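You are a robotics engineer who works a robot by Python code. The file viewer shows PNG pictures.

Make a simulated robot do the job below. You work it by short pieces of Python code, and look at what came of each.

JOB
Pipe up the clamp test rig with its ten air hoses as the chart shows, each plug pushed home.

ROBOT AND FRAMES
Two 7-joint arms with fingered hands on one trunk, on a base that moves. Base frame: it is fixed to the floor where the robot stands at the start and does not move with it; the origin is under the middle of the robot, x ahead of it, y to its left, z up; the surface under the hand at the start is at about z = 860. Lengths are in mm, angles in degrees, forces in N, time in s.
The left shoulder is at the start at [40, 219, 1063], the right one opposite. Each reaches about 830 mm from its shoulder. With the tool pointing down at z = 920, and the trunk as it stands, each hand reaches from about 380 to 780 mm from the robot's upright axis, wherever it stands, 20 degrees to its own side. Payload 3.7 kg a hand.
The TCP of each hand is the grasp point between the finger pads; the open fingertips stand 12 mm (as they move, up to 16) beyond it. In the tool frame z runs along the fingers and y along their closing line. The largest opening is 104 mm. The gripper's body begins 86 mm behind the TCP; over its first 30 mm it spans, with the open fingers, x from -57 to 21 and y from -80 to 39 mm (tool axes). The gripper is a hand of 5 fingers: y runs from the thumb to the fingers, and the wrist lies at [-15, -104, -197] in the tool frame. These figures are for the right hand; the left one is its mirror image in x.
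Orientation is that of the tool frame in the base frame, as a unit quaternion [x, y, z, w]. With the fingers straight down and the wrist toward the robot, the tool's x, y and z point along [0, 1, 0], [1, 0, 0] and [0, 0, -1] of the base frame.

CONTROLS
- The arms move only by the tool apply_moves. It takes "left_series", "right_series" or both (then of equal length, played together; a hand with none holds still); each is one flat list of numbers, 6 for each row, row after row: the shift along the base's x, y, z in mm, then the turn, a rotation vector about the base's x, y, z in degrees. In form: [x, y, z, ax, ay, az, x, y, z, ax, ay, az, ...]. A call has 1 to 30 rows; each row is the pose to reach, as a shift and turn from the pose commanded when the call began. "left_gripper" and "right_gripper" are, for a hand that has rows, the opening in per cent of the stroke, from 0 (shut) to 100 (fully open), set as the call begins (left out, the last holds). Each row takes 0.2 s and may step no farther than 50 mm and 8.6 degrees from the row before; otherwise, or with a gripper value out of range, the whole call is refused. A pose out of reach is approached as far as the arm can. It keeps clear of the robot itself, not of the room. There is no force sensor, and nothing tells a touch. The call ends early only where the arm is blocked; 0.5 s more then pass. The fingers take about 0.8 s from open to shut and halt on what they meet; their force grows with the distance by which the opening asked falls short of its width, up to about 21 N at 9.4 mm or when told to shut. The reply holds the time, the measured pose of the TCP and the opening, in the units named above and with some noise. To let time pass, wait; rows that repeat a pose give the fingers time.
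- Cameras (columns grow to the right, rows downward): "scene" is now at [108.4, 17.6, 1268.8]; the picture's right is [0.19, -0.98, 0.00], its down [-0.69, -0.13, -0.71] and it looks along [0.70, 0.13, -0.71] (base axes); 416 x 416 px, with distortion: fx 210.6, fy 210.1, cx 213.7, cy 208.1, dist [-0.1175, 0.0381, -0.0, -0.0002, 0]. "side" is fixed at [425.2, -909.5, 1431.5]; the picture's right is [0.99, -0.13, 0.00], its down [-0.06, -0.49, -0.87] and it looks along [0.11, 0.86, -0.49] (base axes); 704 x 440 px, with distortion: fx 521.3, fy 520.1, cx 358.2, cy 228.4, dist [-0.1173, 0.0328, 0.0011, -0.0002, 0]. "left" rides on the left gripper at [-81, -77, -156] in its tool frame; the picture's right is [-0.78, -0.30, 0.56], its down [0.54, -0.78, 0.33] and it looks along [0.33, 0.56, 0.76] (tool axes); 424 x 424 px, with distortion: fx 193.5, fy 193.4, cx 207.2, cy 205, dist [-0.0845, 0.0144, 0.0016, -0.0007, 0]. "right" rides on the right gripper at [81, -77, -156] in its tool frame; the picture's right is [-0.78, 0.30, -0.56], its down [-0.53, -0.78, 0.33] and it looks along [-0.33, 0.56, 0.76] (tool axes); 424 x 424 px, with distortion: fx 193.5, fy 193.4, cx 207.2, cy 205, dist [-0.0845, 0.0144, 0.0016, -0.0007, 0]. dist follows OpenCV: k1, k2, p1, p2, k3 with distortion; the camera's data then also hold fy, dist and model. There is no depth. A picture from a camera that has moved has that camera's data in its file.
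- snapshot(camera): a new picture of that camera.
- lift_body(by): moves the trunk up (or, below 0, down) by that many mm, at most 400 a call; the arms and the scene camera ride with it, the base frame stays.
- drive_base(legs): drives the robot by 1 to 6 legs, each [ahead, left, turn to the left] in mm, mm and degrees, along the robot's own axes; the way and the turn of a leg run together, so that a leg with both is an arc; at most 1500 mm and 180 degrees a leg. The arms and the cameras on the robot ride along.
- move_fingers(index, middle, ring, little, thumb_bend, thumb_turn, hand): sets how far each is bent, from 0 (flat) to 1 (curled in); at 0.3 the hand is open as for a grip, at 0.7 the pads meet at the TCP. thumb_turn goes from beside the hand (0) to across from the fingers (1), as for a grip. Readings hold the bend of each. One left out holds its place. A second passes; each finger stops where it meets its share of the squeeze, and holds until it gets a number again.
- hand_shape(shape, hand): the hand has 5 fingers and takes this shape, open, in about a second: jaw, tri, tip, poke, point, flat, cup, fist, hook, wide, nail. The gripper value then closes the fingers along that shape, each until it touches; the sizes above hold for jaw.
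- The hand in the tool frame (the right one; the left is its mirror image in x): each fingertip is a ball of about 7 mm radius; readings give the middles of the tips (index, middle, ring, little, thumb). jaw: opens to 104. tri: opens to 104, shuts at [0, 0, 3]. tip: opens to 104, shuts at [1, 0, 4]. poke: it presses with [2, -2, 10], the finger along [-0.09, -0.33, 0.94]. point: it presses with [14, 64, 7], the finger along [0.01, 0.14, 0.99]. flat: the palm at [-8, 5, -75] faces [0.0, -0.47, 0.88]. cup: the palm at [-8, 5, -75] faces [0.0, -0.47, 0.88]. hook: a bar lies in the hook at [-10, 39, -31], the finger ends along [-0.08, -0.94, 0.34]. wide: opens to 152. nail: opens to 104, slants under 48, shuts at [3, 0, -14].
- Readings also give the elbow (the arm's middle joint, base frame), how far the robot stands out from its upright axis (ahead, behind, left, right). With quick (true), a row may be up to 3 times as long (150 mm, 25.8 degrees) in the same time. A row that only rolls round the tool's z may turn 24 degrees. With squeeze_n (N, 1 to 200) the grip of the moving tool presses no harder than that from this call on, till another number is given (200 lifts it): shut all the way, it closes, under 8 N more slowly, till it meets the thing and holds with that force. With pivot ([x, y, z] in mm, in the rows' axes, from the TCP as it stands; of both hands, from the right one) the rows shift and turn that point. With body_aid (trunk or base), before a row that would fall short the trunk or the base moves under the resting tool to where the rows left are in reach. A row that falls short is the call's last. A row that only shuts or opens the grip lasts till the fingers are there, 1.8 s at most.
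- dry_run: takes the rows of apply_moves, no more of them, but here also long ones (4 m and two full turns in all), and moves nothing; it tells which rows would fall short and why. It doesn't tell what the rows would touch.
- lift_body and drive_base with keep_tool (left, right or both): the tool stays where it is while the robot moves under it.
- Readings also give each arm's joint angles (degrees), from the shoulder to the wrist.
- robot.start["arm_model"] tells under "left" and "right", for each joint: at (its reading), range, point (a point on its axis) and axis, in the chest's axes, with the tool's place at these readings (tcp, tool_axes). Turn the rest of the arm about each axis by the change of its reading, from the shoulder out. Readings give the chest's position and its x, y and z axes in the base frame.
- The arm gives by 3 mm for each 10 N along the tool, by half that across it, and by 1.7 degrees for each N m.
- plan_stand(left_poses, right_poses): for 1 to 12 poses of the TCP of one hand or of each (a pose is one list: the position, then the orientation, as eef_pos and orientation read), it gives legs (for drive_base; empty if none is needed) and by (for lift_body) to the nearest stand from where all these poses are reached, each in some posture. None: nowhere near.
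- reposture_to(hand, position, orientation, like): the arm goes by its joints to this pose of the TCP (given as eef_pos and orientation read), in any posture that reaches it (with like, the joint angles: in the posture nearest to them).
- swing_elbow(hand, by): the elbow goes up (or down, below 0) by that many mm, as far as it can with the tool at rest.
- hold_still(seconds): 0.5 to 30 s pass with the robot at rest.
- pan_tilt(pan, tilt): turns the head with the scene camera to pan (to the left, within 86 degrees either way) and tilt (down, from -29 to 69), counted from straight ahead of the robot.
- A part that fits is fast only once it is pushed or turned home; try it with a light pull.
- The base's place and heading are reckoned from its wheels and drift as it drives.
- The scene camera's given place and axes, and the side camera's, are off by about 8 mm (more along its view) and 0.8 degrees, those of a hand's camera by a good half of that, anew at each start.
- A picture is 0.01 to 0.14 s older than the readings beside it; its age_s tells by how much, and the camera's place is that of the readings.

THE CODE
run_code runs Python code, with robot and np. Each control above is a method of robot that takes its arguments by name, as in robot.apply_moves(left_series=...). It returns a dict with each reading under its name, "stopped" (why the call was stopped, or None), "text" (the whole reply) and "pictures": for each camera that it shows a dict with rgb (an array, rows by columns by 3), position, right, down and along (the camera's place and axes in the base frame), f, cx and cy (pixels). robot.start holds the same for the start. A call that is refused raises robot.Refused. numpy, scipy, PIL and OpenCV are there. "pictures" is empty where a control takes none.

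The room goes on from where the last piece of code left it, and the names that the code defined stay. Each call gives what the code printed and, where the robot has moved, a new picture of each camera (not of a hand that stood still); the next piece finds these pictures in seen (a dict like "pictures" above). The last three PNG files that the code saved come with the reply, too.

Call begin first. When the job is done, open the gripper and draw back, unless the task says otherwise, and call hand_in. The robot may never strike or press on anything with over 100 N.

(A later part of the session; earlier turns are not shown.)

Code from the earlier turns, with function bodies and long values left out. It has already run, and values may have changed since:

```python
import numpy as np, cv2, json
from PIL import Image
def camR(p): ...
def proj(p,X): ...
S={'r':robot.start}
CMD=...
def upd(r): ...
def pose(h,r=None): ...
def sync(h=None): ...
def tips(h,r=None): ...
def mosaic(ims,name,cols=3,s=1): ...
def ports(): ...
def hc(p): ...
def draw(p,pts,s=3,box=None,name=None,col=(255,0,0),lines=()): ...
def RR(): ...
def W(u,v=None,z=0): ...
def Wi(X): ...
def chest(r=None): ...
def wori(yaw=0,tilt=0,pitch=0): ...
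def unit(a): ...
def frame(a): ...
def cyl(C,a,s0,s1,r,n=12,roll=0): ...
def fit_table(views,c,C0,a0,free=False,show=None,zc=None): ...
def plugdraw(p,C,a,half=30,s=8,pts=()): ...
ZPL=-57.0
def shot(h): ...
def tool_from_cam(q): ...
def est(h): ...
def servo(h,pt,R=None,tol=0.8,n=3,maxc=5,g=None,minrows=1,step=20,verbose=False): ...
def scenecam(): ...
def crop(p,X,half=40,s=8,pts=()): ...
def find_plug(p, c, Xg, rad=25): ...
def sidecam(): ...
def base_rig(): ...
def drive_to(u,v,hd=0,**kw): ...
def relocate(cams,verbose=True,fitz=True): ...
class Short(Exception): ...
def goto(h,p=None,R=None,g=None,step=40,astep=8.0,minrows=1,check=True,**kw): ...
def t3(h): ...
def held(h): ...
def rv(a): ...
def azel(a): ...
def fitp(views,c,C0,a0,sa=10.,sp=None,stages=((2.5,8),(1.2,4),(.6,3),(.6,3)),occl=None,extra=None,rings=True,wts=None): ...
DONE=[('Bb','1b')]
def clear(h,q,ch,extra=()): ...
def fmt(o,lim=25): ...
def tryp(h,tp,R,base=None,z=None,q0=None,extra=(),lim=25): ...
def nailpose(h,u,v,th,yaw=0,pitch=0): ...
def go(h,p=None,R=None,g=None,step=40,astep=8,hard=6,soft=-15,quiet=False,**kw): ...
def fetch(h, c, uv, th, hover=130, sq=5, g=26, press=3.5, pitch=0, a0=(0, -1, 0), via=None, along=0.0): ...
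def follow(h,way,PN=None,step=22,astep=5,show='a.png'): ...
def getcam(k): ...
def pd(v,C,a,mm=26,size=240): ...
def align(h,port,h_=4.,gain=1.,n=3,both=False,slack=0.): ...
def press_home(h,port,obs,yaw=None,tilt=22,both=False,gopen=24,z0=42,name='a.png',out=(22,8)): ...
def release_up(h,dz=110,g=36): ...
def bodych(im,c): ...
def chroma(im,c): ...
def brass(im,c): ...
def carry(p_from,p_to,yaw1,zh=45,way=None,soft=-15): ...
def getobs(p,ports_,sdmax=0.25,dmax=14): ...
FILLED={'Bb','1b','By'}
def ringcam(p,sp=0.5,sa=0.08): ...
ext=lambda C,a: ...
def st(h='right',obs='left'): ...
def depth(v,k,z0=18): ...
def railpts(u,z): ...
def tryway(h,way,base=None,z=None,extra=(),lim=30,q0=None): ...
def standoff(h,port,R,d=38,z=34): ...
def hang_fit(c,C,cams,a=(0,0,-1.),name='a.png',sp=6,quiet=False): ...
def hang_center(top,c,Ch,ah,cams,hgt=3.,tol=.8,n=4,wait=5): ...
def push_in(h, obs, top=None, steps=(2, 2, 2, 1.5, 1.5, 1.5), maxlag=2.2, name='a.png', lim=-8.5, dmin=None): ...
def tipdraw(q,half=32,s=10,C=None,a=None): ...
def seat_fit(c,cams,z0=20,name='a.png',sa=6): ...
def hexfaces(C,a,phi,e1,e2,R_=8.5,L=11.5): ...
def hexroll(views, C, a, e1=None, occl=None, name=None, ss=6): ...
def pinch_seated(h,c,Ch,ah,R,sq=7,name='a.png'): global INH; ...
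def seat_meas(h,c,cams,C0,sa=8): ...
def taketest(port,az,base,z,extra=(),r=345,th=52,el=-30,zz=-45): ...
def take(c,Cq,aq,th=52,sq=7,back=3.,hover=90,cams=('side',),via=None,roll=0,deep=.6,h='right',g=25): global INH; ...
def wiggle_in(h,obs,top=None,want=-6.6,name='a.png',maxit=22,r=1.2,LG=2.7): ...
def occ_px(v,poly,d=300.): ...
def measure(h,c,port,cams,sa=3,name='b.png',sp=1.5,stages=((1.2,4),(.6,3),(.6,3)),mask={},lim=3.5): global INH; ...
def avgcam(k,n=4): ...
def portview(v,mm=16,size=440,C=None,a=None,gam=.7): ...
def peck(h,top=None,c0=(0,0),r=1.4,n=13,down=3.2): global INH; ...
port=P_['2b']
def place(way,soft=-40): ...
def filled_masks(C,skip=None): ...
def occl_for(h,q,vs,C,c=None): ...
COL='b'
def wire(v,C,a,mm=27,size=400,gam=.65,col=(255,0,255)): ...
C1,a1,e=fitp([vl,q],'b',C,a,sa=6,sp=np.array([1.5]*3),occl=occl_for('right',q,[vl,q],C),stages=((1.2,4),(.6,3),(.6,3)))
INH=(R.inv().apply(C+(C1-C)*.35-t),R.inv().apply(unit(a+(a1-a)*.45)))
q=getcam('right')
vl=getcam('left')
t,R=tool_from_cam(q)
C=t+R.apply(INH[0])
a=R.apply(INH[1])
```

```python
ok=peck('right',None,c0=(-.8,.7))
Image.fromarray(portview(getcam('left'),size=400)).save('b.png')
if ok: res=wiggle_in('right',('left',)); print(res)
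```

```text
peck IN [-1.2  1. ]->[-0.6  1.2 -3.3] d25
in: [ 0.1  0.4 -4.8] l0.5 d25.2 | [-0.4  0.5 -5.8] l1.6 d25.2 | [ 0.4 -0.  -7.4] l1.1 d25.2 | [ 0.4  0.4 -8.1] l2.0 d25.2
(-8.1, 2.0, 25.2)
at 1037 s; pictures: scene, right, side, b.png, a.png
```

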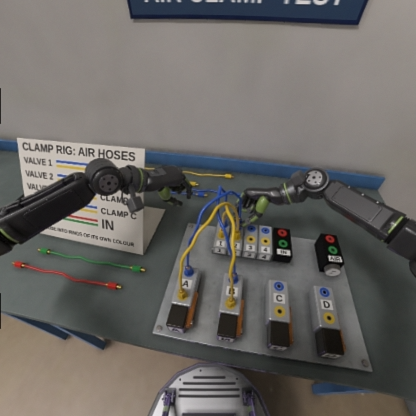

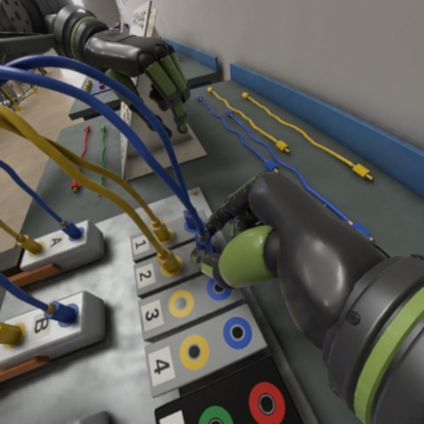

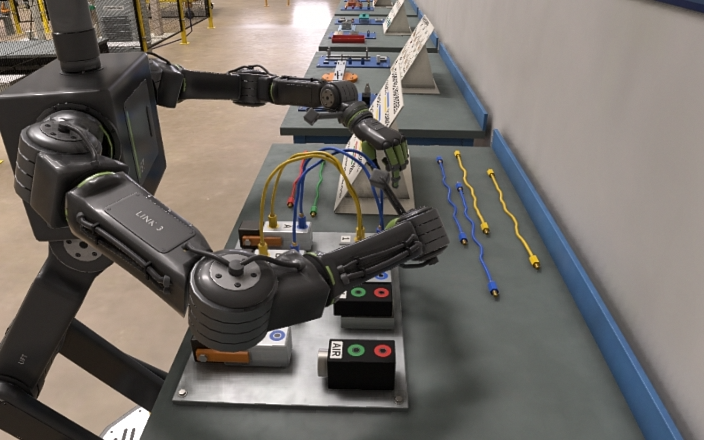

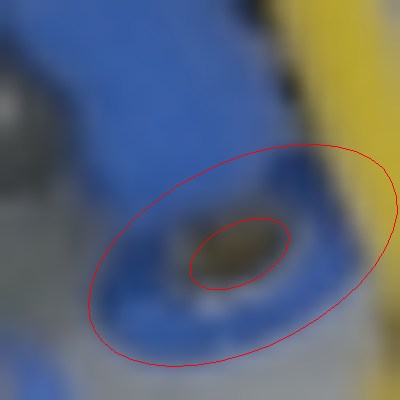

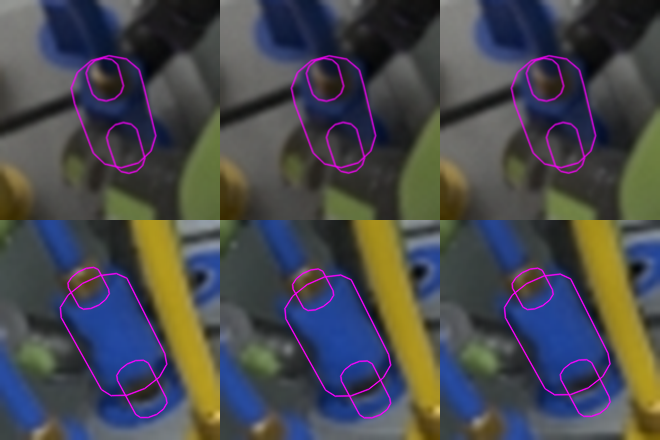

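```python
press_home('right',port,'left',yaw=50,tilt=26,gopen=23)
```

```text
press [(42.2, 3.3), (41.3, 5.3), (40.6, 7.6), (39.2, 8.2), (36.2, 7.2), (35.1, 8.1), (34.8, 9.8)] op 0.0 i [2.9 4.6 4.8] m [ -9.3  -3.5 -54.5] t [ 1.  -9.7  4.2]
at 1050 s; pictures: scene, right, side, a.png
```

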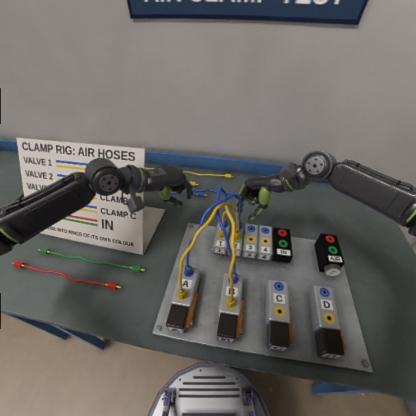

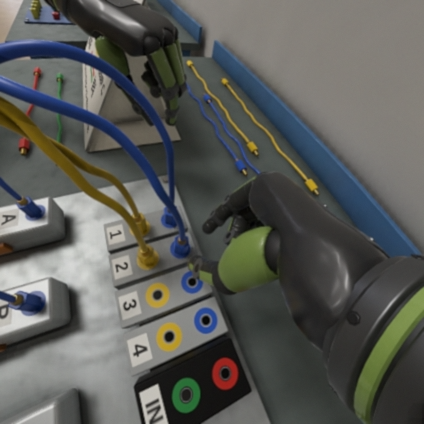

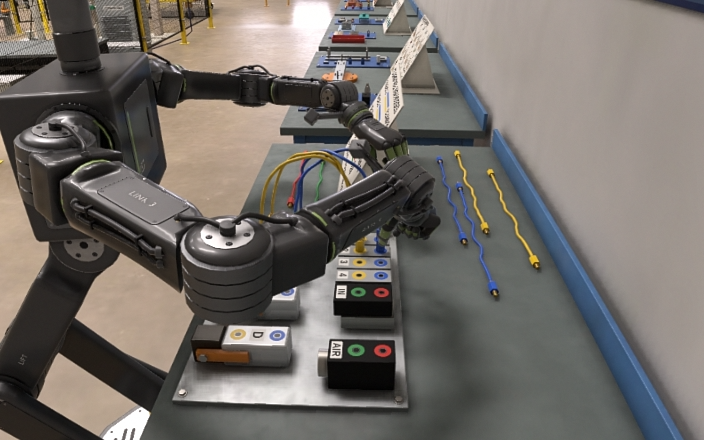

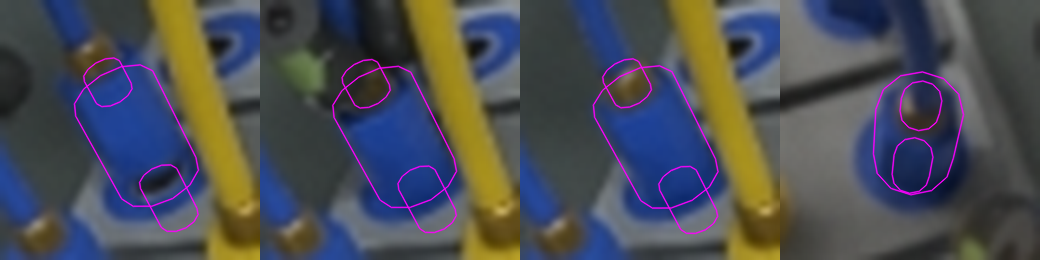

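```python
FILLED.add('2b'); DONE.append(('Ab','2b'))
go('right',CMD['right'][0]+RR().apply([60,-50,40]),soft=-40)
go('left',W(-60,135,150),wori(-35,-5,10),soft=-30); go('left',W(-220,280,240),wori(-15,-25))
go('right',W(150,-140,90),wori(10,15))
upd(robot.hand_shape(shape='nail',hand='right')); goto('right',g=26,minrows=2)
print(base_rig(),chest()[0])
tryway('right',[(211,-75,-57,0,12),(205,-200,-35,0,8),(195,-330,-35,0,8),(188,-400,-52,0,12)],q0=S['r']['right_joint angles'])
R=wori(0,8)
for b in (None,(-490,-30,20),(-480,-30,20)):
    print(b,'sweep',tryp('right',W(332,15,-56.5)-R.apply([14,63,0]),R,base=b,z=1175),'| pick',tryp('right',*nailpose('right',258,18,14),base=b,z=1175),'| stage',tryp('right',*nailpose('right',240,-380,12),base=b,z=1175),tryp('right',*nailpose('right',188,-400,12),base=b,z=1175))
```

```text
(np.float64(-513.1518571700188), np.float64(-43.17427850171598), np.float64(9.830633099744722)) [  77.9  -32.6 1172.8]
(211, -75, -57, 0, 12) table:knuck19 [80, 20, -100, 49, 68, -40, 57]
(205, -200, -35, 0, 8) clear [83, 37, -101, 61, 71, -41, 48]
(195, -330, -35, 0, 8) clear [82, 50, -98, 59, 84, -37, 27]
(188, -400, -52, 0, 12) table:knuck24 [75, 54, -91, 49, 103, -36, 3]
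None sweep short41 table:knuck18 j4=6 | pick short24 Ab2b:fore-40 Bb1b:fore-21 Ay2y:fore-16 By1y:fore-1 table:knuck7 j4=6 | stage short2 table:knuck20 j4=8 table:knuck19 j4=49
(-490, -30, 20) sweep clear j4=41 | pick table:knuck17 j4=45 | stage table:knuck19 j4=49 table:knuck19 j4=65
(-480, -30, 20) sweep clear j4=47 | pick table:knuck17 j4=50 | stage table:knuck19 j4=53 table:knuck19 j4=69
at 1060 s; pictures: scene, right, left, side
```

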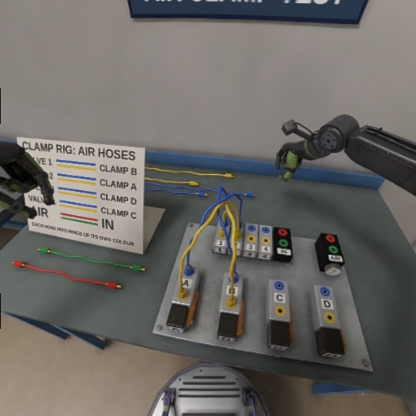

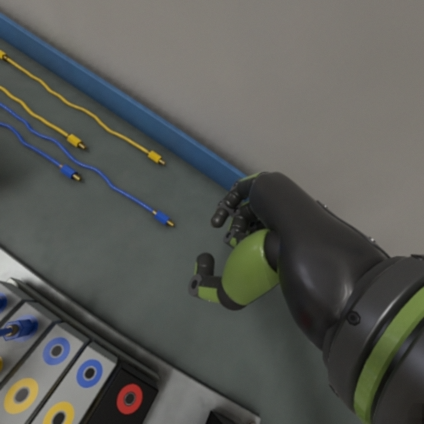

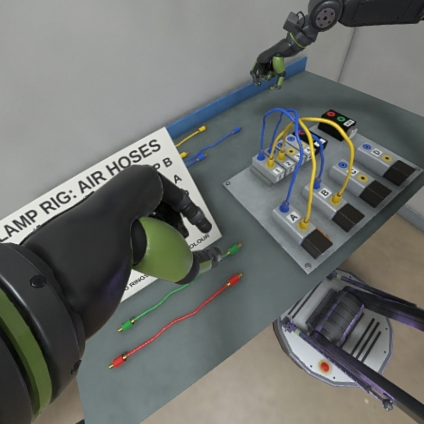

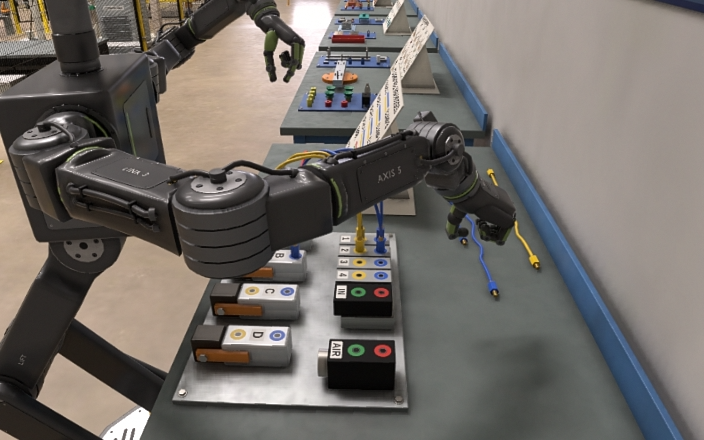

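```python
drive_to(-490,-30,20,keep_tool='right')
relocate([scenecam(),hc(shot('left')),hc(shot('right')),sidecam()])
fetch('right','b',(211,-75),12,hover=100)
if held('right'):
    follow('right',[(211,-200,-38,0,8),(210,-350,-38,0,8),(198,-420,-42,0,10),(195,-430,-55,0,12)],show=None)
    goto('right',g=26,minrows=4); go('right',CMD['right'][0]+[0,0,100])
```

```text
base [-488.7  -32.2   19.9]
relocate [12, 1, 4, 11] [0.5 1.3 0.  0.1] 7.9
relocate [12, 1, 4, 11] [-0. -0. -0.  0.] 7.8
plug [210.6 -71.5 -57. ] (np.float64(-88.9), np.float64(-0.0)) [ 0.   0.3 -0. ] 0.193
down [-0.4 -1.2  2.1] -2.1
op 10.4 i [  3.8  11.7 -12.8] m [ -8.7  -2.9 -57. ] t [  2.9 -15.4 -15.5]
op 10.3 i [  3.8  11.7 -12.8] m [ -8.7  -2.9 -57. ] t [  2.9 -15.4 -15.5]
26.7 26.7 26.7 26.7
at 1080 s; pictures: scene, right, left, side, a.png
```

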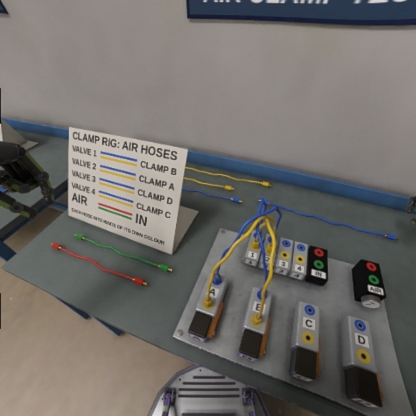

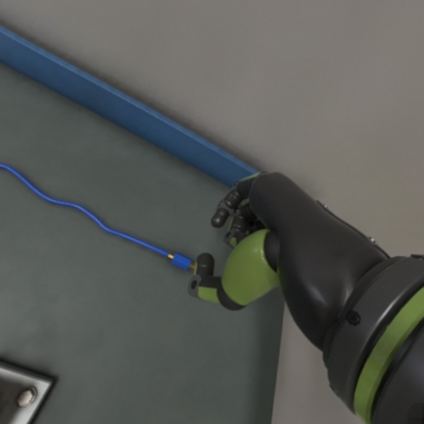

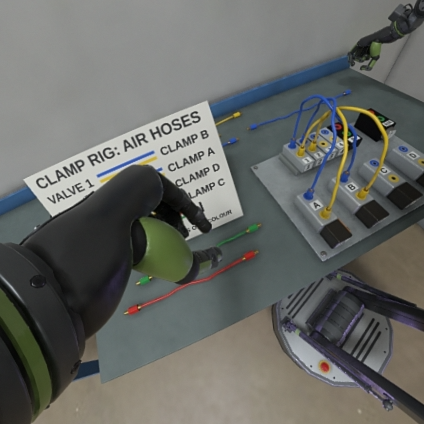

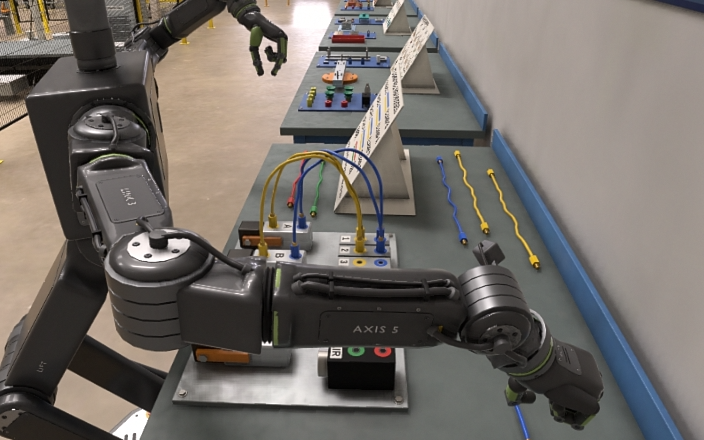

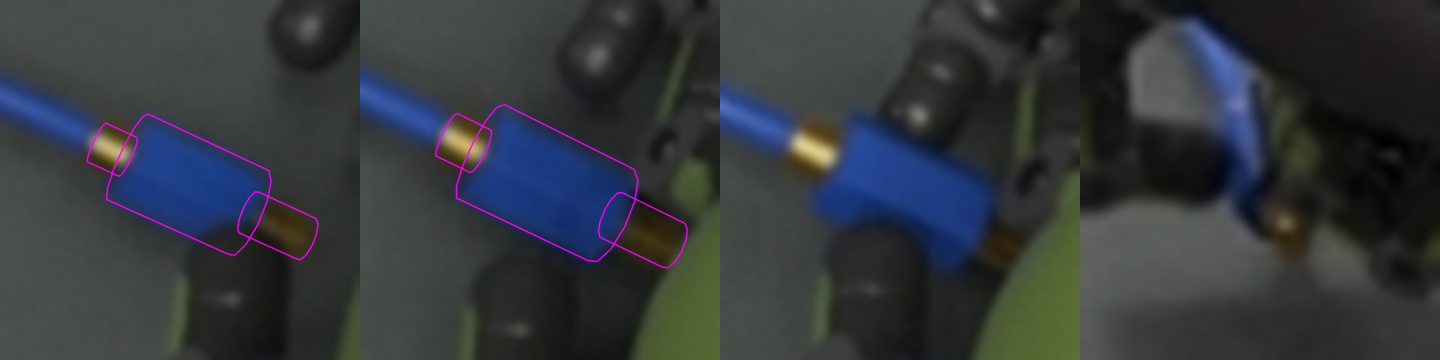

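```python
go('right',W(220,-150,90),wori(0,8))
upd(robot.hand_shape(shape='point',hand='right')); sync('right'); print(np.round(tips('right'),1))
TP=tips('right')[0].copy(); R=wori(0,6)
go('right',W(315,15,30)-R.apply(TP),R)
q=hc(shot('right')); Cg=find_plug(q,'y',W(311,18,ZPL),18); C0,a0_,e,x=fit_table([q],'y',Cg,RR().apply([0,-1,0])); print(Wi(C0),azel(a0_))
im=draw(q,[W(360,v,z) for v in(-60,-20,20,60,100) for z in(-65,-5)]+[C0,pose('right')[0]+pose('right')[1].apply(TP)],3,(60,60,330,330)); Image.fromarray(im).save('a.png')
```

```text
[[ 13.3  64.   -0.1]
 [ -9.5  -8.5 -52.3]
 [-24.8 -11.4 -57.6]
 [-37.5 -11.5 -61.8]
 [ 18.8  32.5 -26.3]]
[314.6  20.9 -57. ] (np.float64(-89.7), np.float64(0.0))
at 1086 s; pictures: scene, right, side, a.png
```

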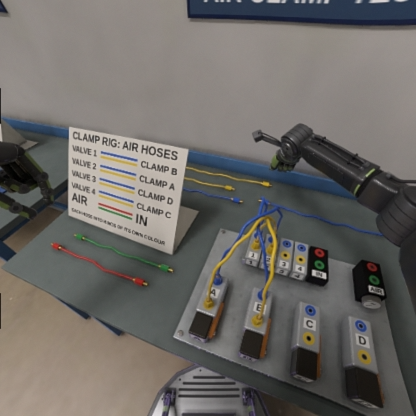

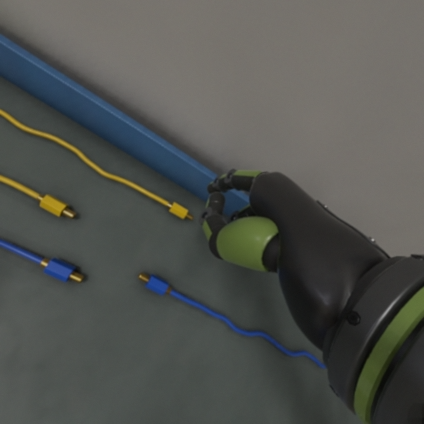

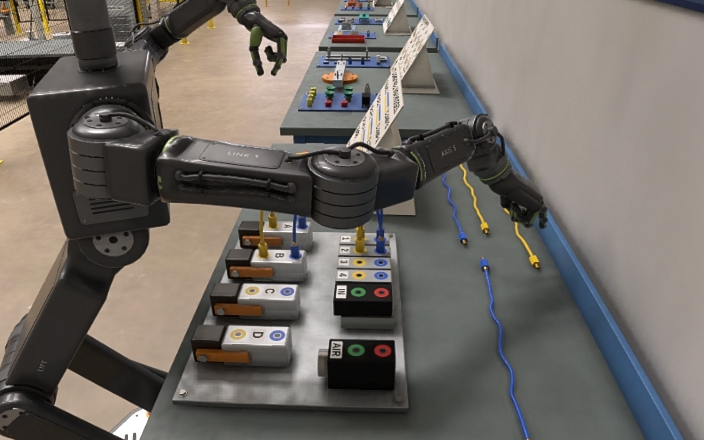

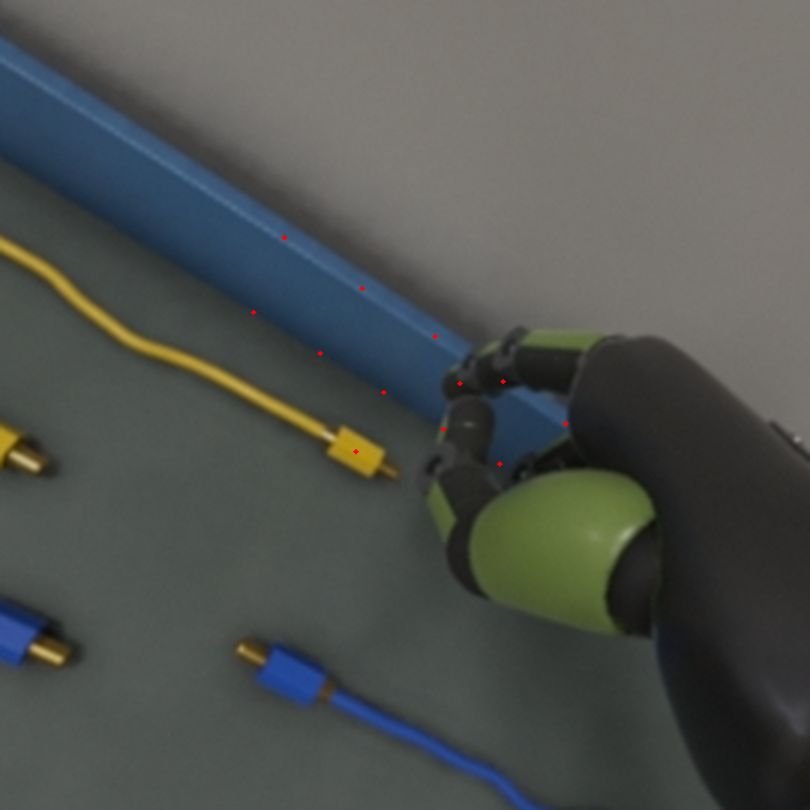

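```python
R=wori(0,5); v0=Wi(C0)[1]+5
go('right',W(337,v0,-10)-R.apply(TP),R,step=20)
p=servo('right',W(337,v0,-35)-R.apply(TP),R); print(S['off']['right'])
goto('right',W(337,v0,-56)-R.apply(TP)+S['off']['right'],R,step=10); (t,Rm),p=est('right'); print(Wi(t+Rm.apply(tips('right')[0])))
goto('right',CMD['right'][0]+RR().apply([-62,3,0]),step=8)
goto('right',CMD['right'][0]+RR().apply([5,0,0])); go('right',CMD['right'][0]+[0,0,90])
upd(robot.hand_shape(shape='nail',hand='right')); goto('right',g=26,minrows=2)
go('right',W(255,10,70),wori(0,12))
q=hc(shot('right')); Cg=find_plug(q,'y',W(260,22,ZPL),30); C0,a0_,e,x=fit_table([q],'y',Cg,RR().apply([-.25,-1,0])); print(Wi(C0),azel(a0_))
Image.fromarray(plugdraw(q,C0,a0_,30,6)).save('a.png')
```

```text
[ 0.   0.9 -3.3]
[336.4  28.1 -57.7]
[257.7  26.3 -57. ] (np.float64(-105.2), np.float64(0.0))
at 1098 s; pictures: scene, right, side, a.png
```

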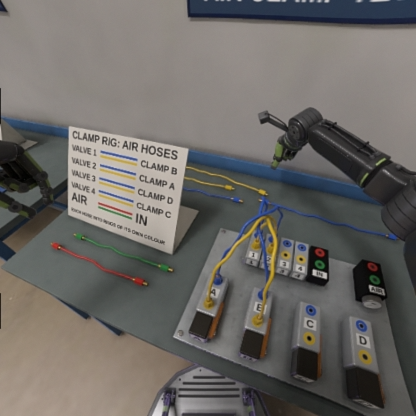

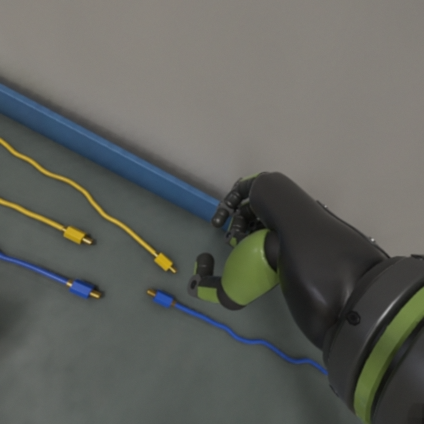

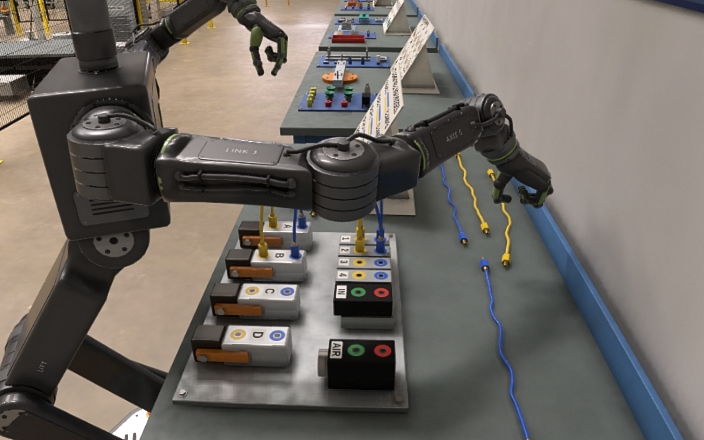

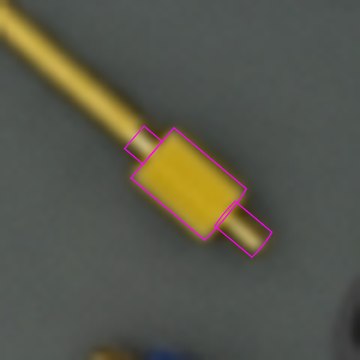

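```python
fetch('right','y',(258,26),16,hover=100,a0=rv(a0_),g=24)
if held('right'):
    follow('right',[(262,-60,-38,-8,10),(262,-200,-38,0,8),(255,-320,-38,0,8),(246,-370,-42,0,10),(244,-380,-55,0,14)],show=None)
    goto('right',g=26,minrows=4); go('right',CMD['right'][0]+[0,0,100])
    go('right',W(100,-400,140),wori(15,15))
    upd(robot.hand_shape(shape='tip',hand='right')); goto('right',g=28,minrows=2)
```

```text
plug [257.8  26.2 -57. ] (np.float64(-105.3), np.float64(0.0)) [1.7 0.4 0. ] 0.276
down [-1.1 -0.6  2.2] -2.5
op 11.7 i [  3.6  12.9 -13.7] m [ -8.3  -3.1 -54.9] t [  3.1 -14.6 -15.5]
op 11.5 i [  3.6  12.9 -13.7] m [ -9.4  -2.7 -57.3] t [  3.1 -14.6 -15.5]
27.5 27.1 26.4 26.7 26.7
at 1118 s; pictures: scene, right, side, a.png
```

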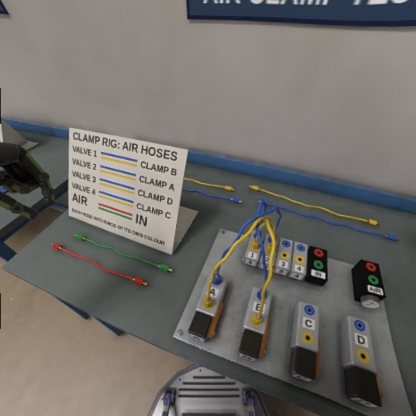

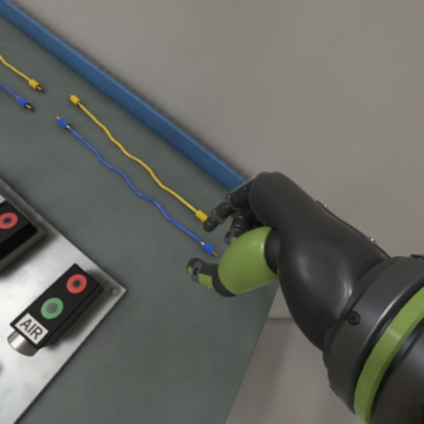

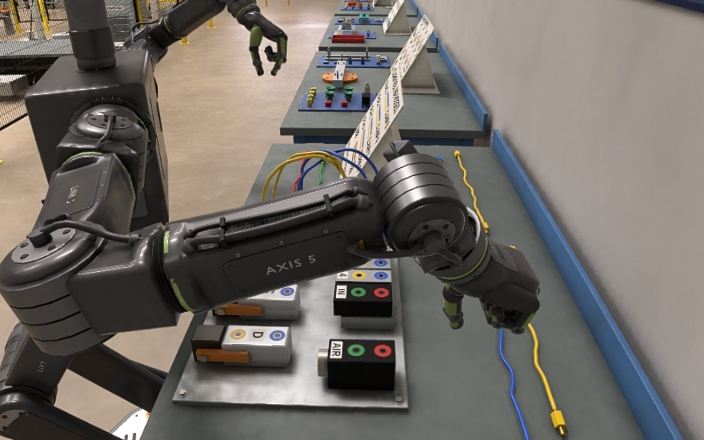

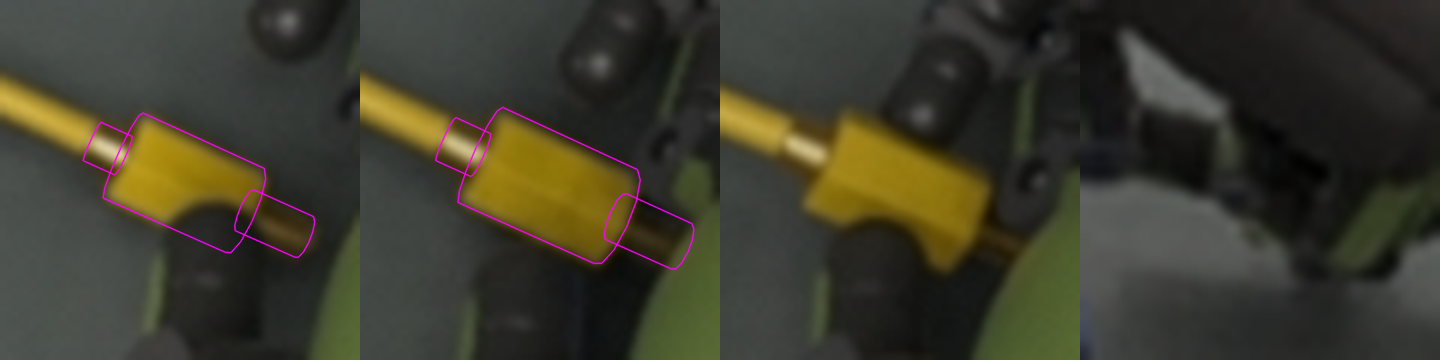

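```python
P_=ports(); qL=S['r']['left_joint angles']
liftY2=[(239,157,-57,0,24),(238,150,0,0,15),(235,140,100,0,5),(230,120,200,0,-15),(220,80,300,0,-38),(205,30,385,0,-55),(170,-60,470,0,-63),(100,-110,540,0,-66),(-38,-85,510,0,-66)]
for b,z in[((-470,-150,0),1215)]:
    print(b); tryway('left',liftY2,b,z,q0=qL)
    print(' right at 3y',[tryp('right',P_['3y']+[0,0,19],wori(y,28),base=b,z=z,lim=30) for y in(15,30,45)])
def lay_left(port,az,y0=0,pick=24,rend=345,zend=-8):
    A=Wi(port); out=[]
    way=[(70,422,-72),(140,383,-62),(200,328,-50),(260,253,-36),(303,175,-22),(330,100,-9),(rend-4,35,1),(rend,zend,4)]
    for k,(r_,z_,t_) in enumerate(way):
        out.append((A[0]+r_*np.cos(np.radians(az)),A[1]+r_*np.sin(np.radians(az)),A[2]+z_,y0+(az+90-y0)*min(1,(k+1)/4),t_+pick))
    return out
for b,z in[((-500,-300,0),1215),((-500,-250,-25),1215),((-470,-150,-30),1215)]:
    print(b); w=lay_left(P_['3b'],-95); tryway('left',[w[0],w[3],w[5],w[7]],b,z,q0=qL,extra=[('Dy','3y')])
```

```text
(-470, -150, 0)
(239, 157, -57, 0, 24) table:thumb22 [69, 19, -79, 34, 36, -49, 26]
(238, 150, 0, 0, 15) chart:fore16 [72, 26, -73, 45, 45, -54, 23]
(235, 140, 100, 0, 5) clear [79, 31, -67, 52, 55, -64, 19]
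(230, 120, 200, 0, -15) clear [85, 32, -57, 48, 71, -70, 16]
(220, 80, 300, 0, -38) clear [89, 30, -48, 45, 84, -73, 22]
(205, 30, 385, 0, -55) clear [91, 29, -42, 48, 90, -72, 34]
(170, -60, 470, 0, -63) clear [95, 24, -42, 58, 87, -69, 54]
(100, -110, 540, 0, -66) clear [101, 24, -43, 71, 85, -71, 73]
(-38, -85, 510, 0, -66) clear [95, 40, -37, 107, 88, -75, 95]
 right at 3y ['blk:knuck28 j4=112', 'blk:knuck29 j4=106', 'Ab2b:knuck20 j4=97']
(-500, -300, 0)
(-6, -150, 422, -1, -48) clear [97, 52, -53, 98, 97, -74, 66]
(-23, -339, 253, -5, -12) clear [101, 20, -78, 103, 69, -85, 82]
(-29, -409, 100, -5, 15) clear [95, -7, -99, 85, 58, -92, 83]
(-30, -424, -8, -5, 28) clear [79, -19, -105, 66, 44, -96, 76]
(-500, -250, -25)
(-6, -150, 422, -1, -48) clear [95, 81, -43, 116, 97, -81, 80]
(-23, -339, 253, -5, -12) clear [94, 39, -68, 118, 65, -103, 94]
(-29, -409, 100, -5, 15) clear [87, 15, -90, 98, 52, -109, 92]
(-30, -424, -8, -5, 28) clear [79, 3, -101, 79, 47, -106, 88]
(-470, -150, -30)
(-6, -150, 422, -1, -48) clear [101, 70, -46, 124, 88, -88, 101]
(-23, -339, 253, -5, -12) clear [98, 27, -75, 110, 64, -105, 104]
(-29, -409, 100, -5, 15) clear [91, 2, -94, 81, 58, -107, 95]
(-30, -424, -8, -5, 28) clear [80, -12, -105, 57, 54, -103, 87]
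at 1118 s; pictures: none, as the robot has not moved
```

```python
go('right',W(-20,-330,200),wori(30,20))
upd(robot.lift_body(by=1215-chest()[0][2])); sync()
drive_to(-472,-150,0)
relocate([scenecam(),hc(shot('left')),hc(shot('right')),sidecam()])
print(Wi(pose('left')[0]),Wi(pose('right')[0]),chest()[0])
go('right',W(-40,-480,170),wori(20,25))
upd(robot.hand_shape(shape='nail',hand='left')); sync('left')
go('left',W(0,110,290),wori(0,5),g=26); go('left',W(200,130,200),wori(0,22))
```

```text
base [-470.7 -147.9   -0.1]
relocate [11, 2, 4, 9] [ 0.2  1.2  0.  -0. ] 8.4
relocate [11, 2, 4, 9] [ 0. -0.  0. -0.] 8.3
[-130.2  119.9  283.5] [-132.  -589.1  243.8] [ 102.4 -141.8 1216.8]
at 1130 s; pictures: scene, right, left, side
```

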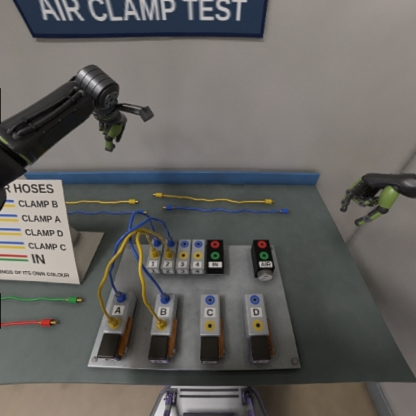

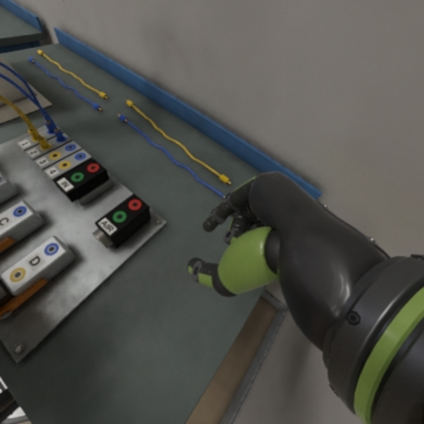

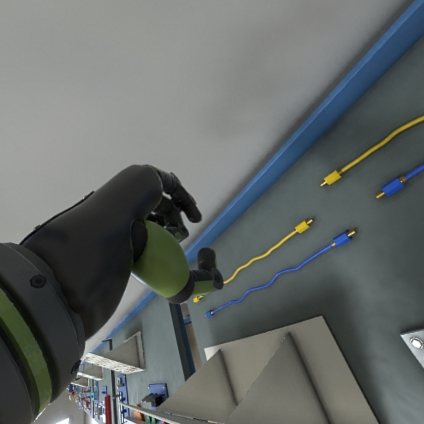

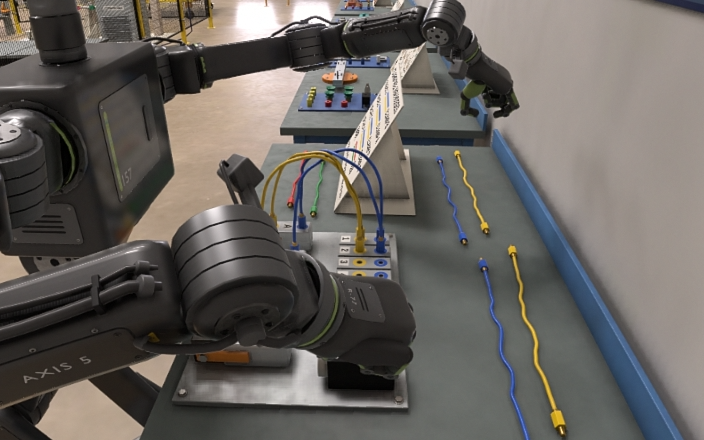

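```python
tp,R=nailpose('left',239,157,24)
for dz in(130,60):
    go('left',tp+[0,0,dz],R); q_=S['r']['left_joint angles']; print(dz,Wi(S['r']['left_elbow']),fmt(clear('left',q_,chest()),80))
print(tryp('left',tp,R,q0=q_,lim=80))
```

```text
130 [-143.5  195.4  257.9] chart:fore43
60 [-144.8  185.9  228. ] chart:fore28
table:thumb22 chart:fore35 Ay2y:upper64 Ab2b:upper64 j4=35
at 1133 s; pictures: scene, left, side
```

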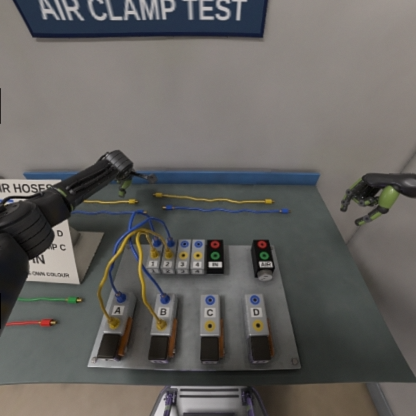

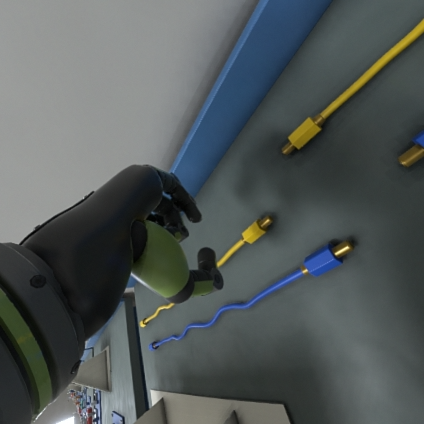

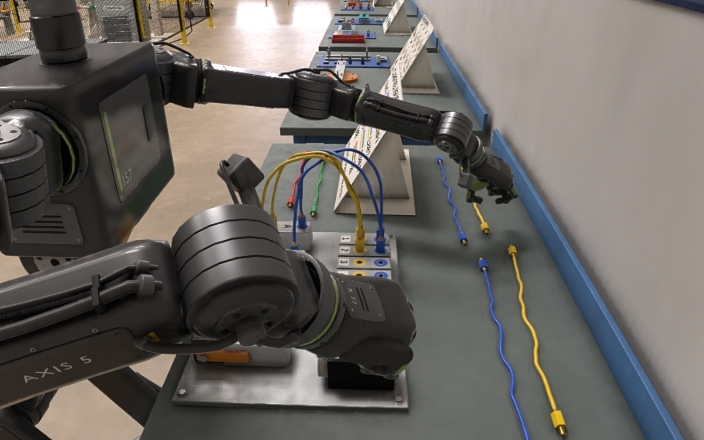

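```python
fetch('left','y',(239,157),24,hover=70)
print(fmt(clear('left',S['r']['left_joint angles'],chest()),60))
```

```text
plug [238.  152.1 -57. ] (np.float64(-91.0), np.float64(-0.0)) [-0.4 -1.1 -0. ] 0.142
down [-1.2  0.4  1.4] -1.8
op 12.9 i [ -4.2  12.3 -14.1] m [  9.2  -4.4 -54.5] t [ -2.6 -14.3 -14.9]
op 12.6 i [ -2.2  13.1 -14.2] m [  9.1  -2.9 -53.9] t [ -2.6 -14.3 -14.9]
chart:fore33 table:thumb39
at 1138 s; pictures: scene, left, side, a.png
```

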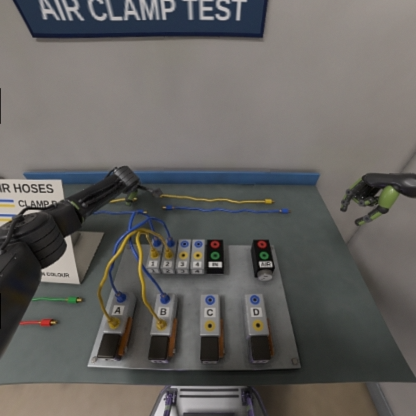

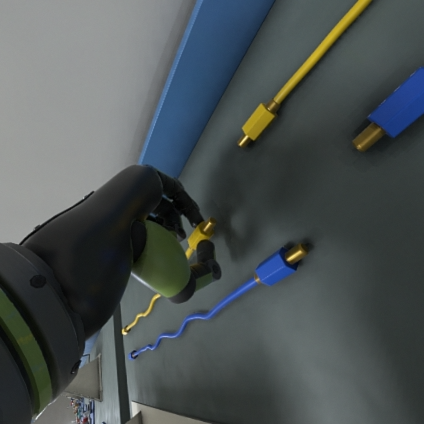

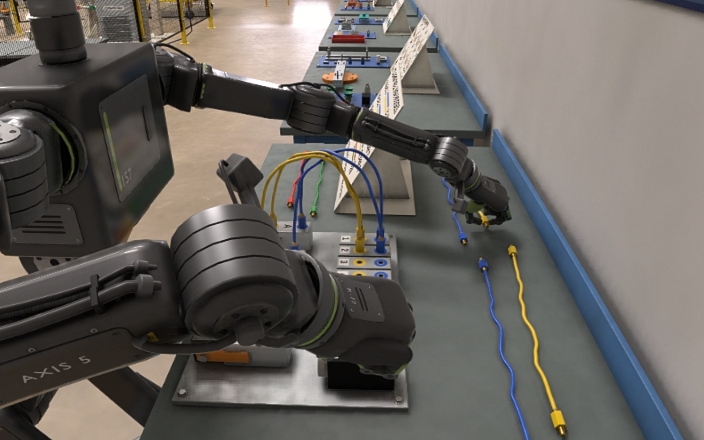

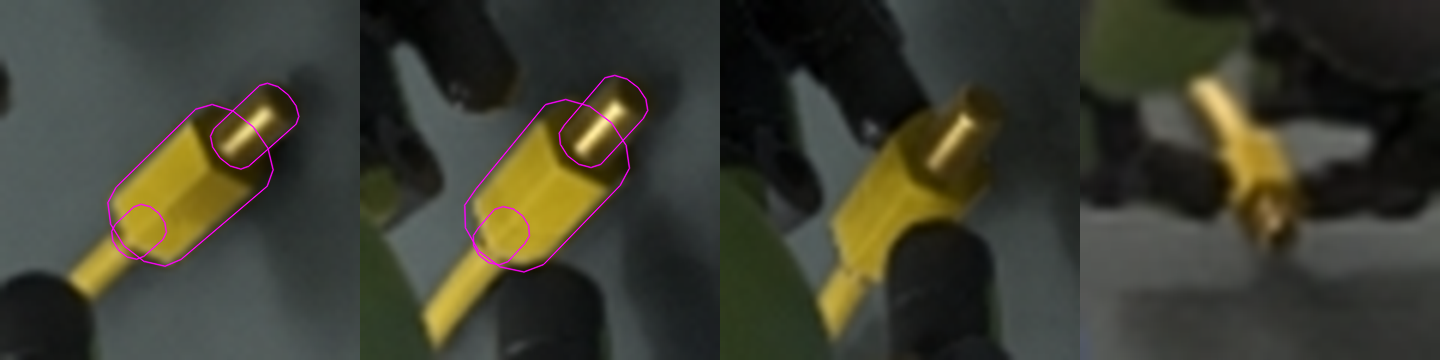

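```python
follow('left',[(238,145,20,0,22),(236,135,110,0,8),(234,120,200,0,-15),(232,105,300,0,-40),(230,95,385,0,-58)],show='a.png')
upd(robot.hold_still(seconds=1))
follow('left',[(228,90,410,0,-62),(210,50,460,0,-66),(140,-80,520,0,-66)],step=11,show=None)
port=P_['3y']; COL='y'
follow('left',[(30,-100,525,0,-66),(-38,-95,515,0,-66)],step=9,show=None)
RRt=wori(30,28); go('right',standoff('right',port,RRt,150,110),RRt,g=28); go('right',standoff('right',port,RRt,60,60),RRt,step=20)
upd(robot.hold_still(seconds=10)); print(t3('left'))
```

```text
12.4 LOST

Traceback (most recent call last):
  File "code170", line 3, in <module>
    follow('left',[(228,90,410,0,-62),(210,50,460,0,-66),(140,-80,520,0,-66)],step=11,show=None)
    ~~~~~~^^^^^^^^^^^^^^^^^^^^^^^^^^^^^^^^^^^^^^^^^^^^^^^^^^^^^^^^^^^^^^^^^^^^^^^^^^^^^^^^^^^^^^
  File "code73", line 5, in follow
    R=wori(yaw,t_); go(h,W(u,v,z)-R.apply(PN),R,step=step,astep=astep)
                    ~~^^^^^^^^^^^^^^^^^^^^^^^^^^^^^^^^^^^^^^^^^^^^^^^^
  File "code70", line 14, in go
    r=goto(h,p,R,g=g,step=step,astep=astep,**kw)
  File "code35", line 7, in goto
    if 'every row' not in t: raise Short(t.split(h+' fingertips')[0])
                             ^^^^^^^^^^^^^^^^^^^^^^^^^^^^^^^^^^^^^^^^
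Short: left hand would fall short: row 1 (row 1: the arm is stretched; short by 21.0 mm and 4.0 degrees; no clear posture reaches the last pose from here; it does with the base 100.0 mm ahead and 0.0 to the left; it does with the tool turned by [-1.0, -7.0, 13.0] degrees about the base axes; with body_aid the robot looks for a place from which the rows are in reach)
at 1145 s; pictures: scene, left, side, a.png
```

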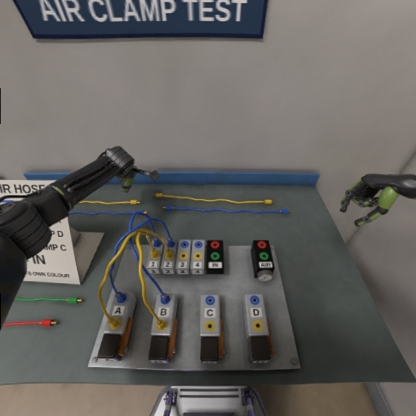

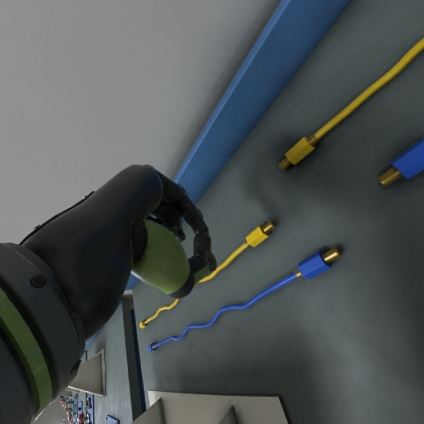

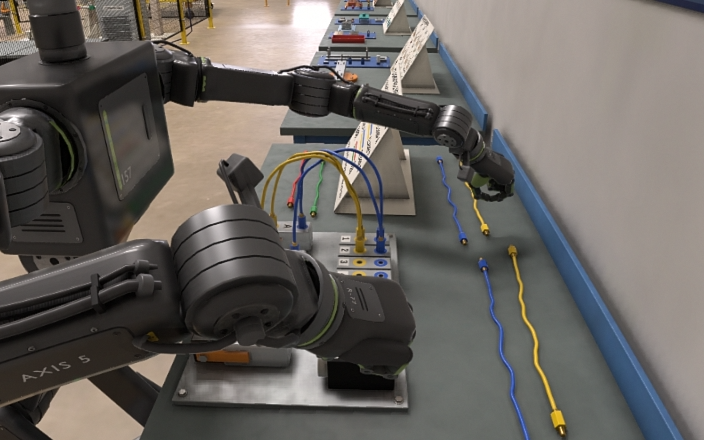

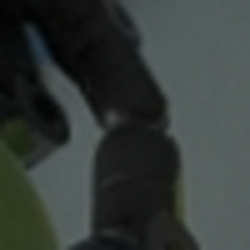

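```python
def follow(h,way,PN=None,step=22,astep=5,show='a.png'):
    PN=np.array([2.2 if h=='right' else -2.2,0,-14.3]) if PN is None else PN; ims=[]; lost=False
    for (u,v,z,yaw,t_) in way:
        R=wori(yaw,t_); go(h,W(u,v,z)-R.apply(PN),R,step=step,astep=astep)
        T=tips(h); print(round(T[0][1]-T[4][1],1),end=' ')
        if show: ims.append(tipdraw(hc(shot(h)),25,5))
        if not held(h): lost=True; break
    print()
    if show: mosaic(ims,show,len(ims))
    if lost: raise Short('LOST')
goto('left',g=26,minrows=3)
C1,a1=fetch('left','y',(238,152),22,hover=70,press=4.5)
def inhand_fit(h,c,a,cams=('side',)):
    q=getcam(h); t,R=tool_from_cam(q); T=t+R.apply(q['tips']); m=(T[0]+T[4])/2; vs=[q]+[getcam(k) for k in cams]
    occ=[[cyl(T[k],R.apply(d),-8,25,8.5,8) for k,d in((0,[0,.85,-.5]),(4,[0,-.85,-.5])) if np.linalg.norm(T[k]-v['position'])<np.linalg.norm(m-v['position'])+3] for v in vs]
    C,a,e=fitp(vs,c,m,a,sa=6,sp=np.array([3,3,3.]),occl=occ,rings=False); print('plug - pinch',rv(C-m),azel(a),'d',np.linalg.norm(T[0]-T[4]).round(1),round(e,2))
    return tipdraw(q,25,6,C,a)
ims=[inhand_fit('left','y',a1)]; upd(robot.hold_still(seconds=2)); ims.append(inhand_fit('left','y',a1)); mosaic(ims,'b.png',2)
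```

```text
plug [236.9 146.6 -57. ] (np.float64(-91.1), np.float64(-0.0)) [ 0.2  0.4 -0. ] 0.135
down [-0.4  1.2  2. ] -2.0
op 13.2 i [ -3.1  12.5 -14.5] m [  8.   -3.8 -53. ] t [ -3.  -14.9 -15. ]
op 13.2 i [ -3.1  12.5 -14.5] m [  8.   -2.9 -54.3] t [ -2.2 -16.3 -14.5]
plug - pinch [ 2.2  2.3 -2.3] (np.float64(-91.3), np.float64(1.0)) d 28.8 0.13
plug - pinch [ 2.3  2.3 -2.5] (np.float64(-91.3), np.float64(1.4)) d 28.8 0.12
at 1155 s; pictures: scene, left, side, a.png, b.png
```

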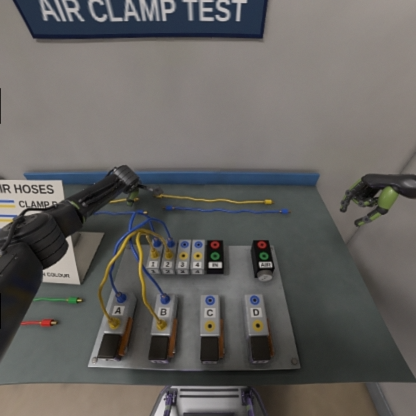

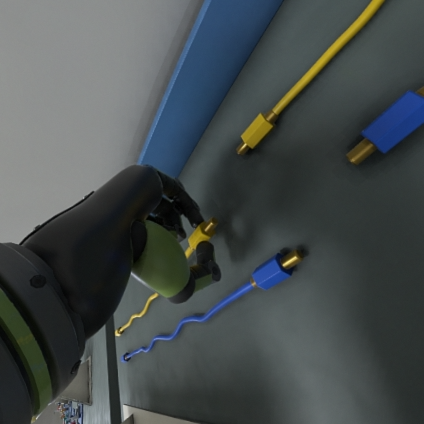

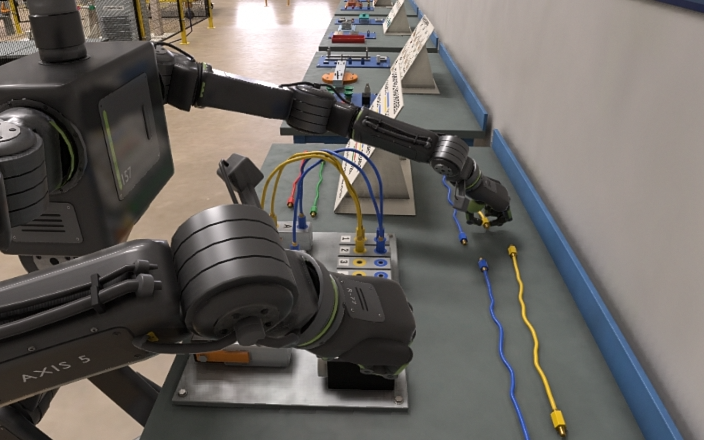

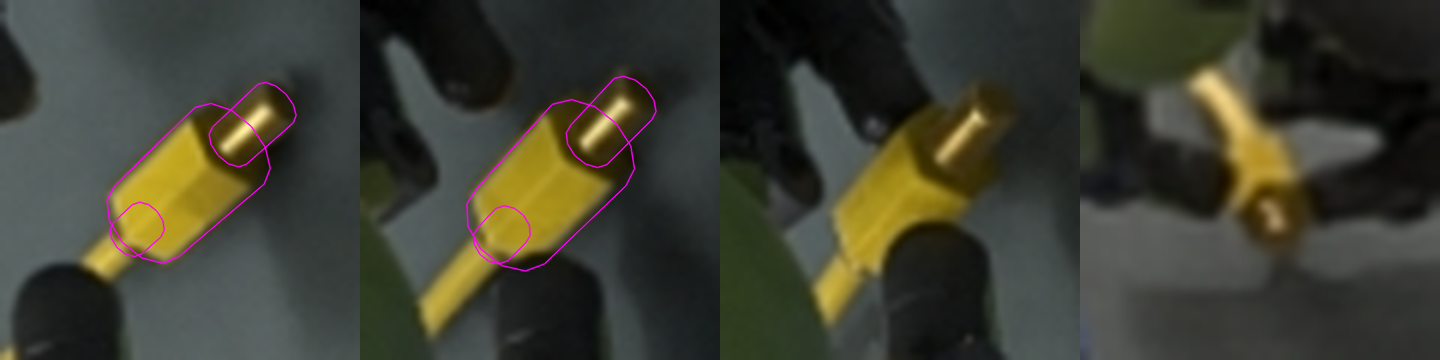

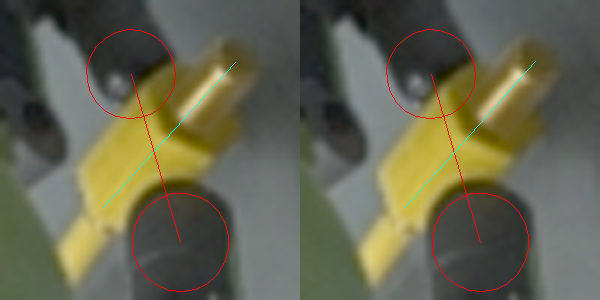

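```python
follow('left',[(237,138,-15,0,15),(236,128,20,0,7),(235,120,100,0,-8),(230,105,200,0,-24),(220,80,300,0,-42),(205,45,385,0,-56)],show='a.png',step=12,astep=3)
upd(robot.hold_still(seconds=1))
follow('left',[(195,20,415,0,-60),(165,-50,470,0,-64),(100,-100,525,0,-66)],step=11,show=None,astep=3)
port=P_['3y']; COL='y'
follow('left',[(30,-100,525,0,-66),(-38,-95,515,0,-66)],step=9,show=None)
RRt=wori(30,28); go('right',standoff('right',port,RRt,150,110),RRt,g=28); go('right',standoff('right',port,RRt,60,60),RRt,step=20)
upd(robot.hold_still(seconds=10)); print(t3('left'))
```

```text
26.3   near left chart:fore11
26.3 27.5 27.2 27.2 27.2 
27.2 27.2 27.2 
27.2 27.2 
op 12.0 i [ -2.7  12.  -14.6] m [  8.   -2.9 -54.3] t [ -2.8 -15.2 -14.9]
at 1192 s; pictures: scene, right, left, side, a.png
```

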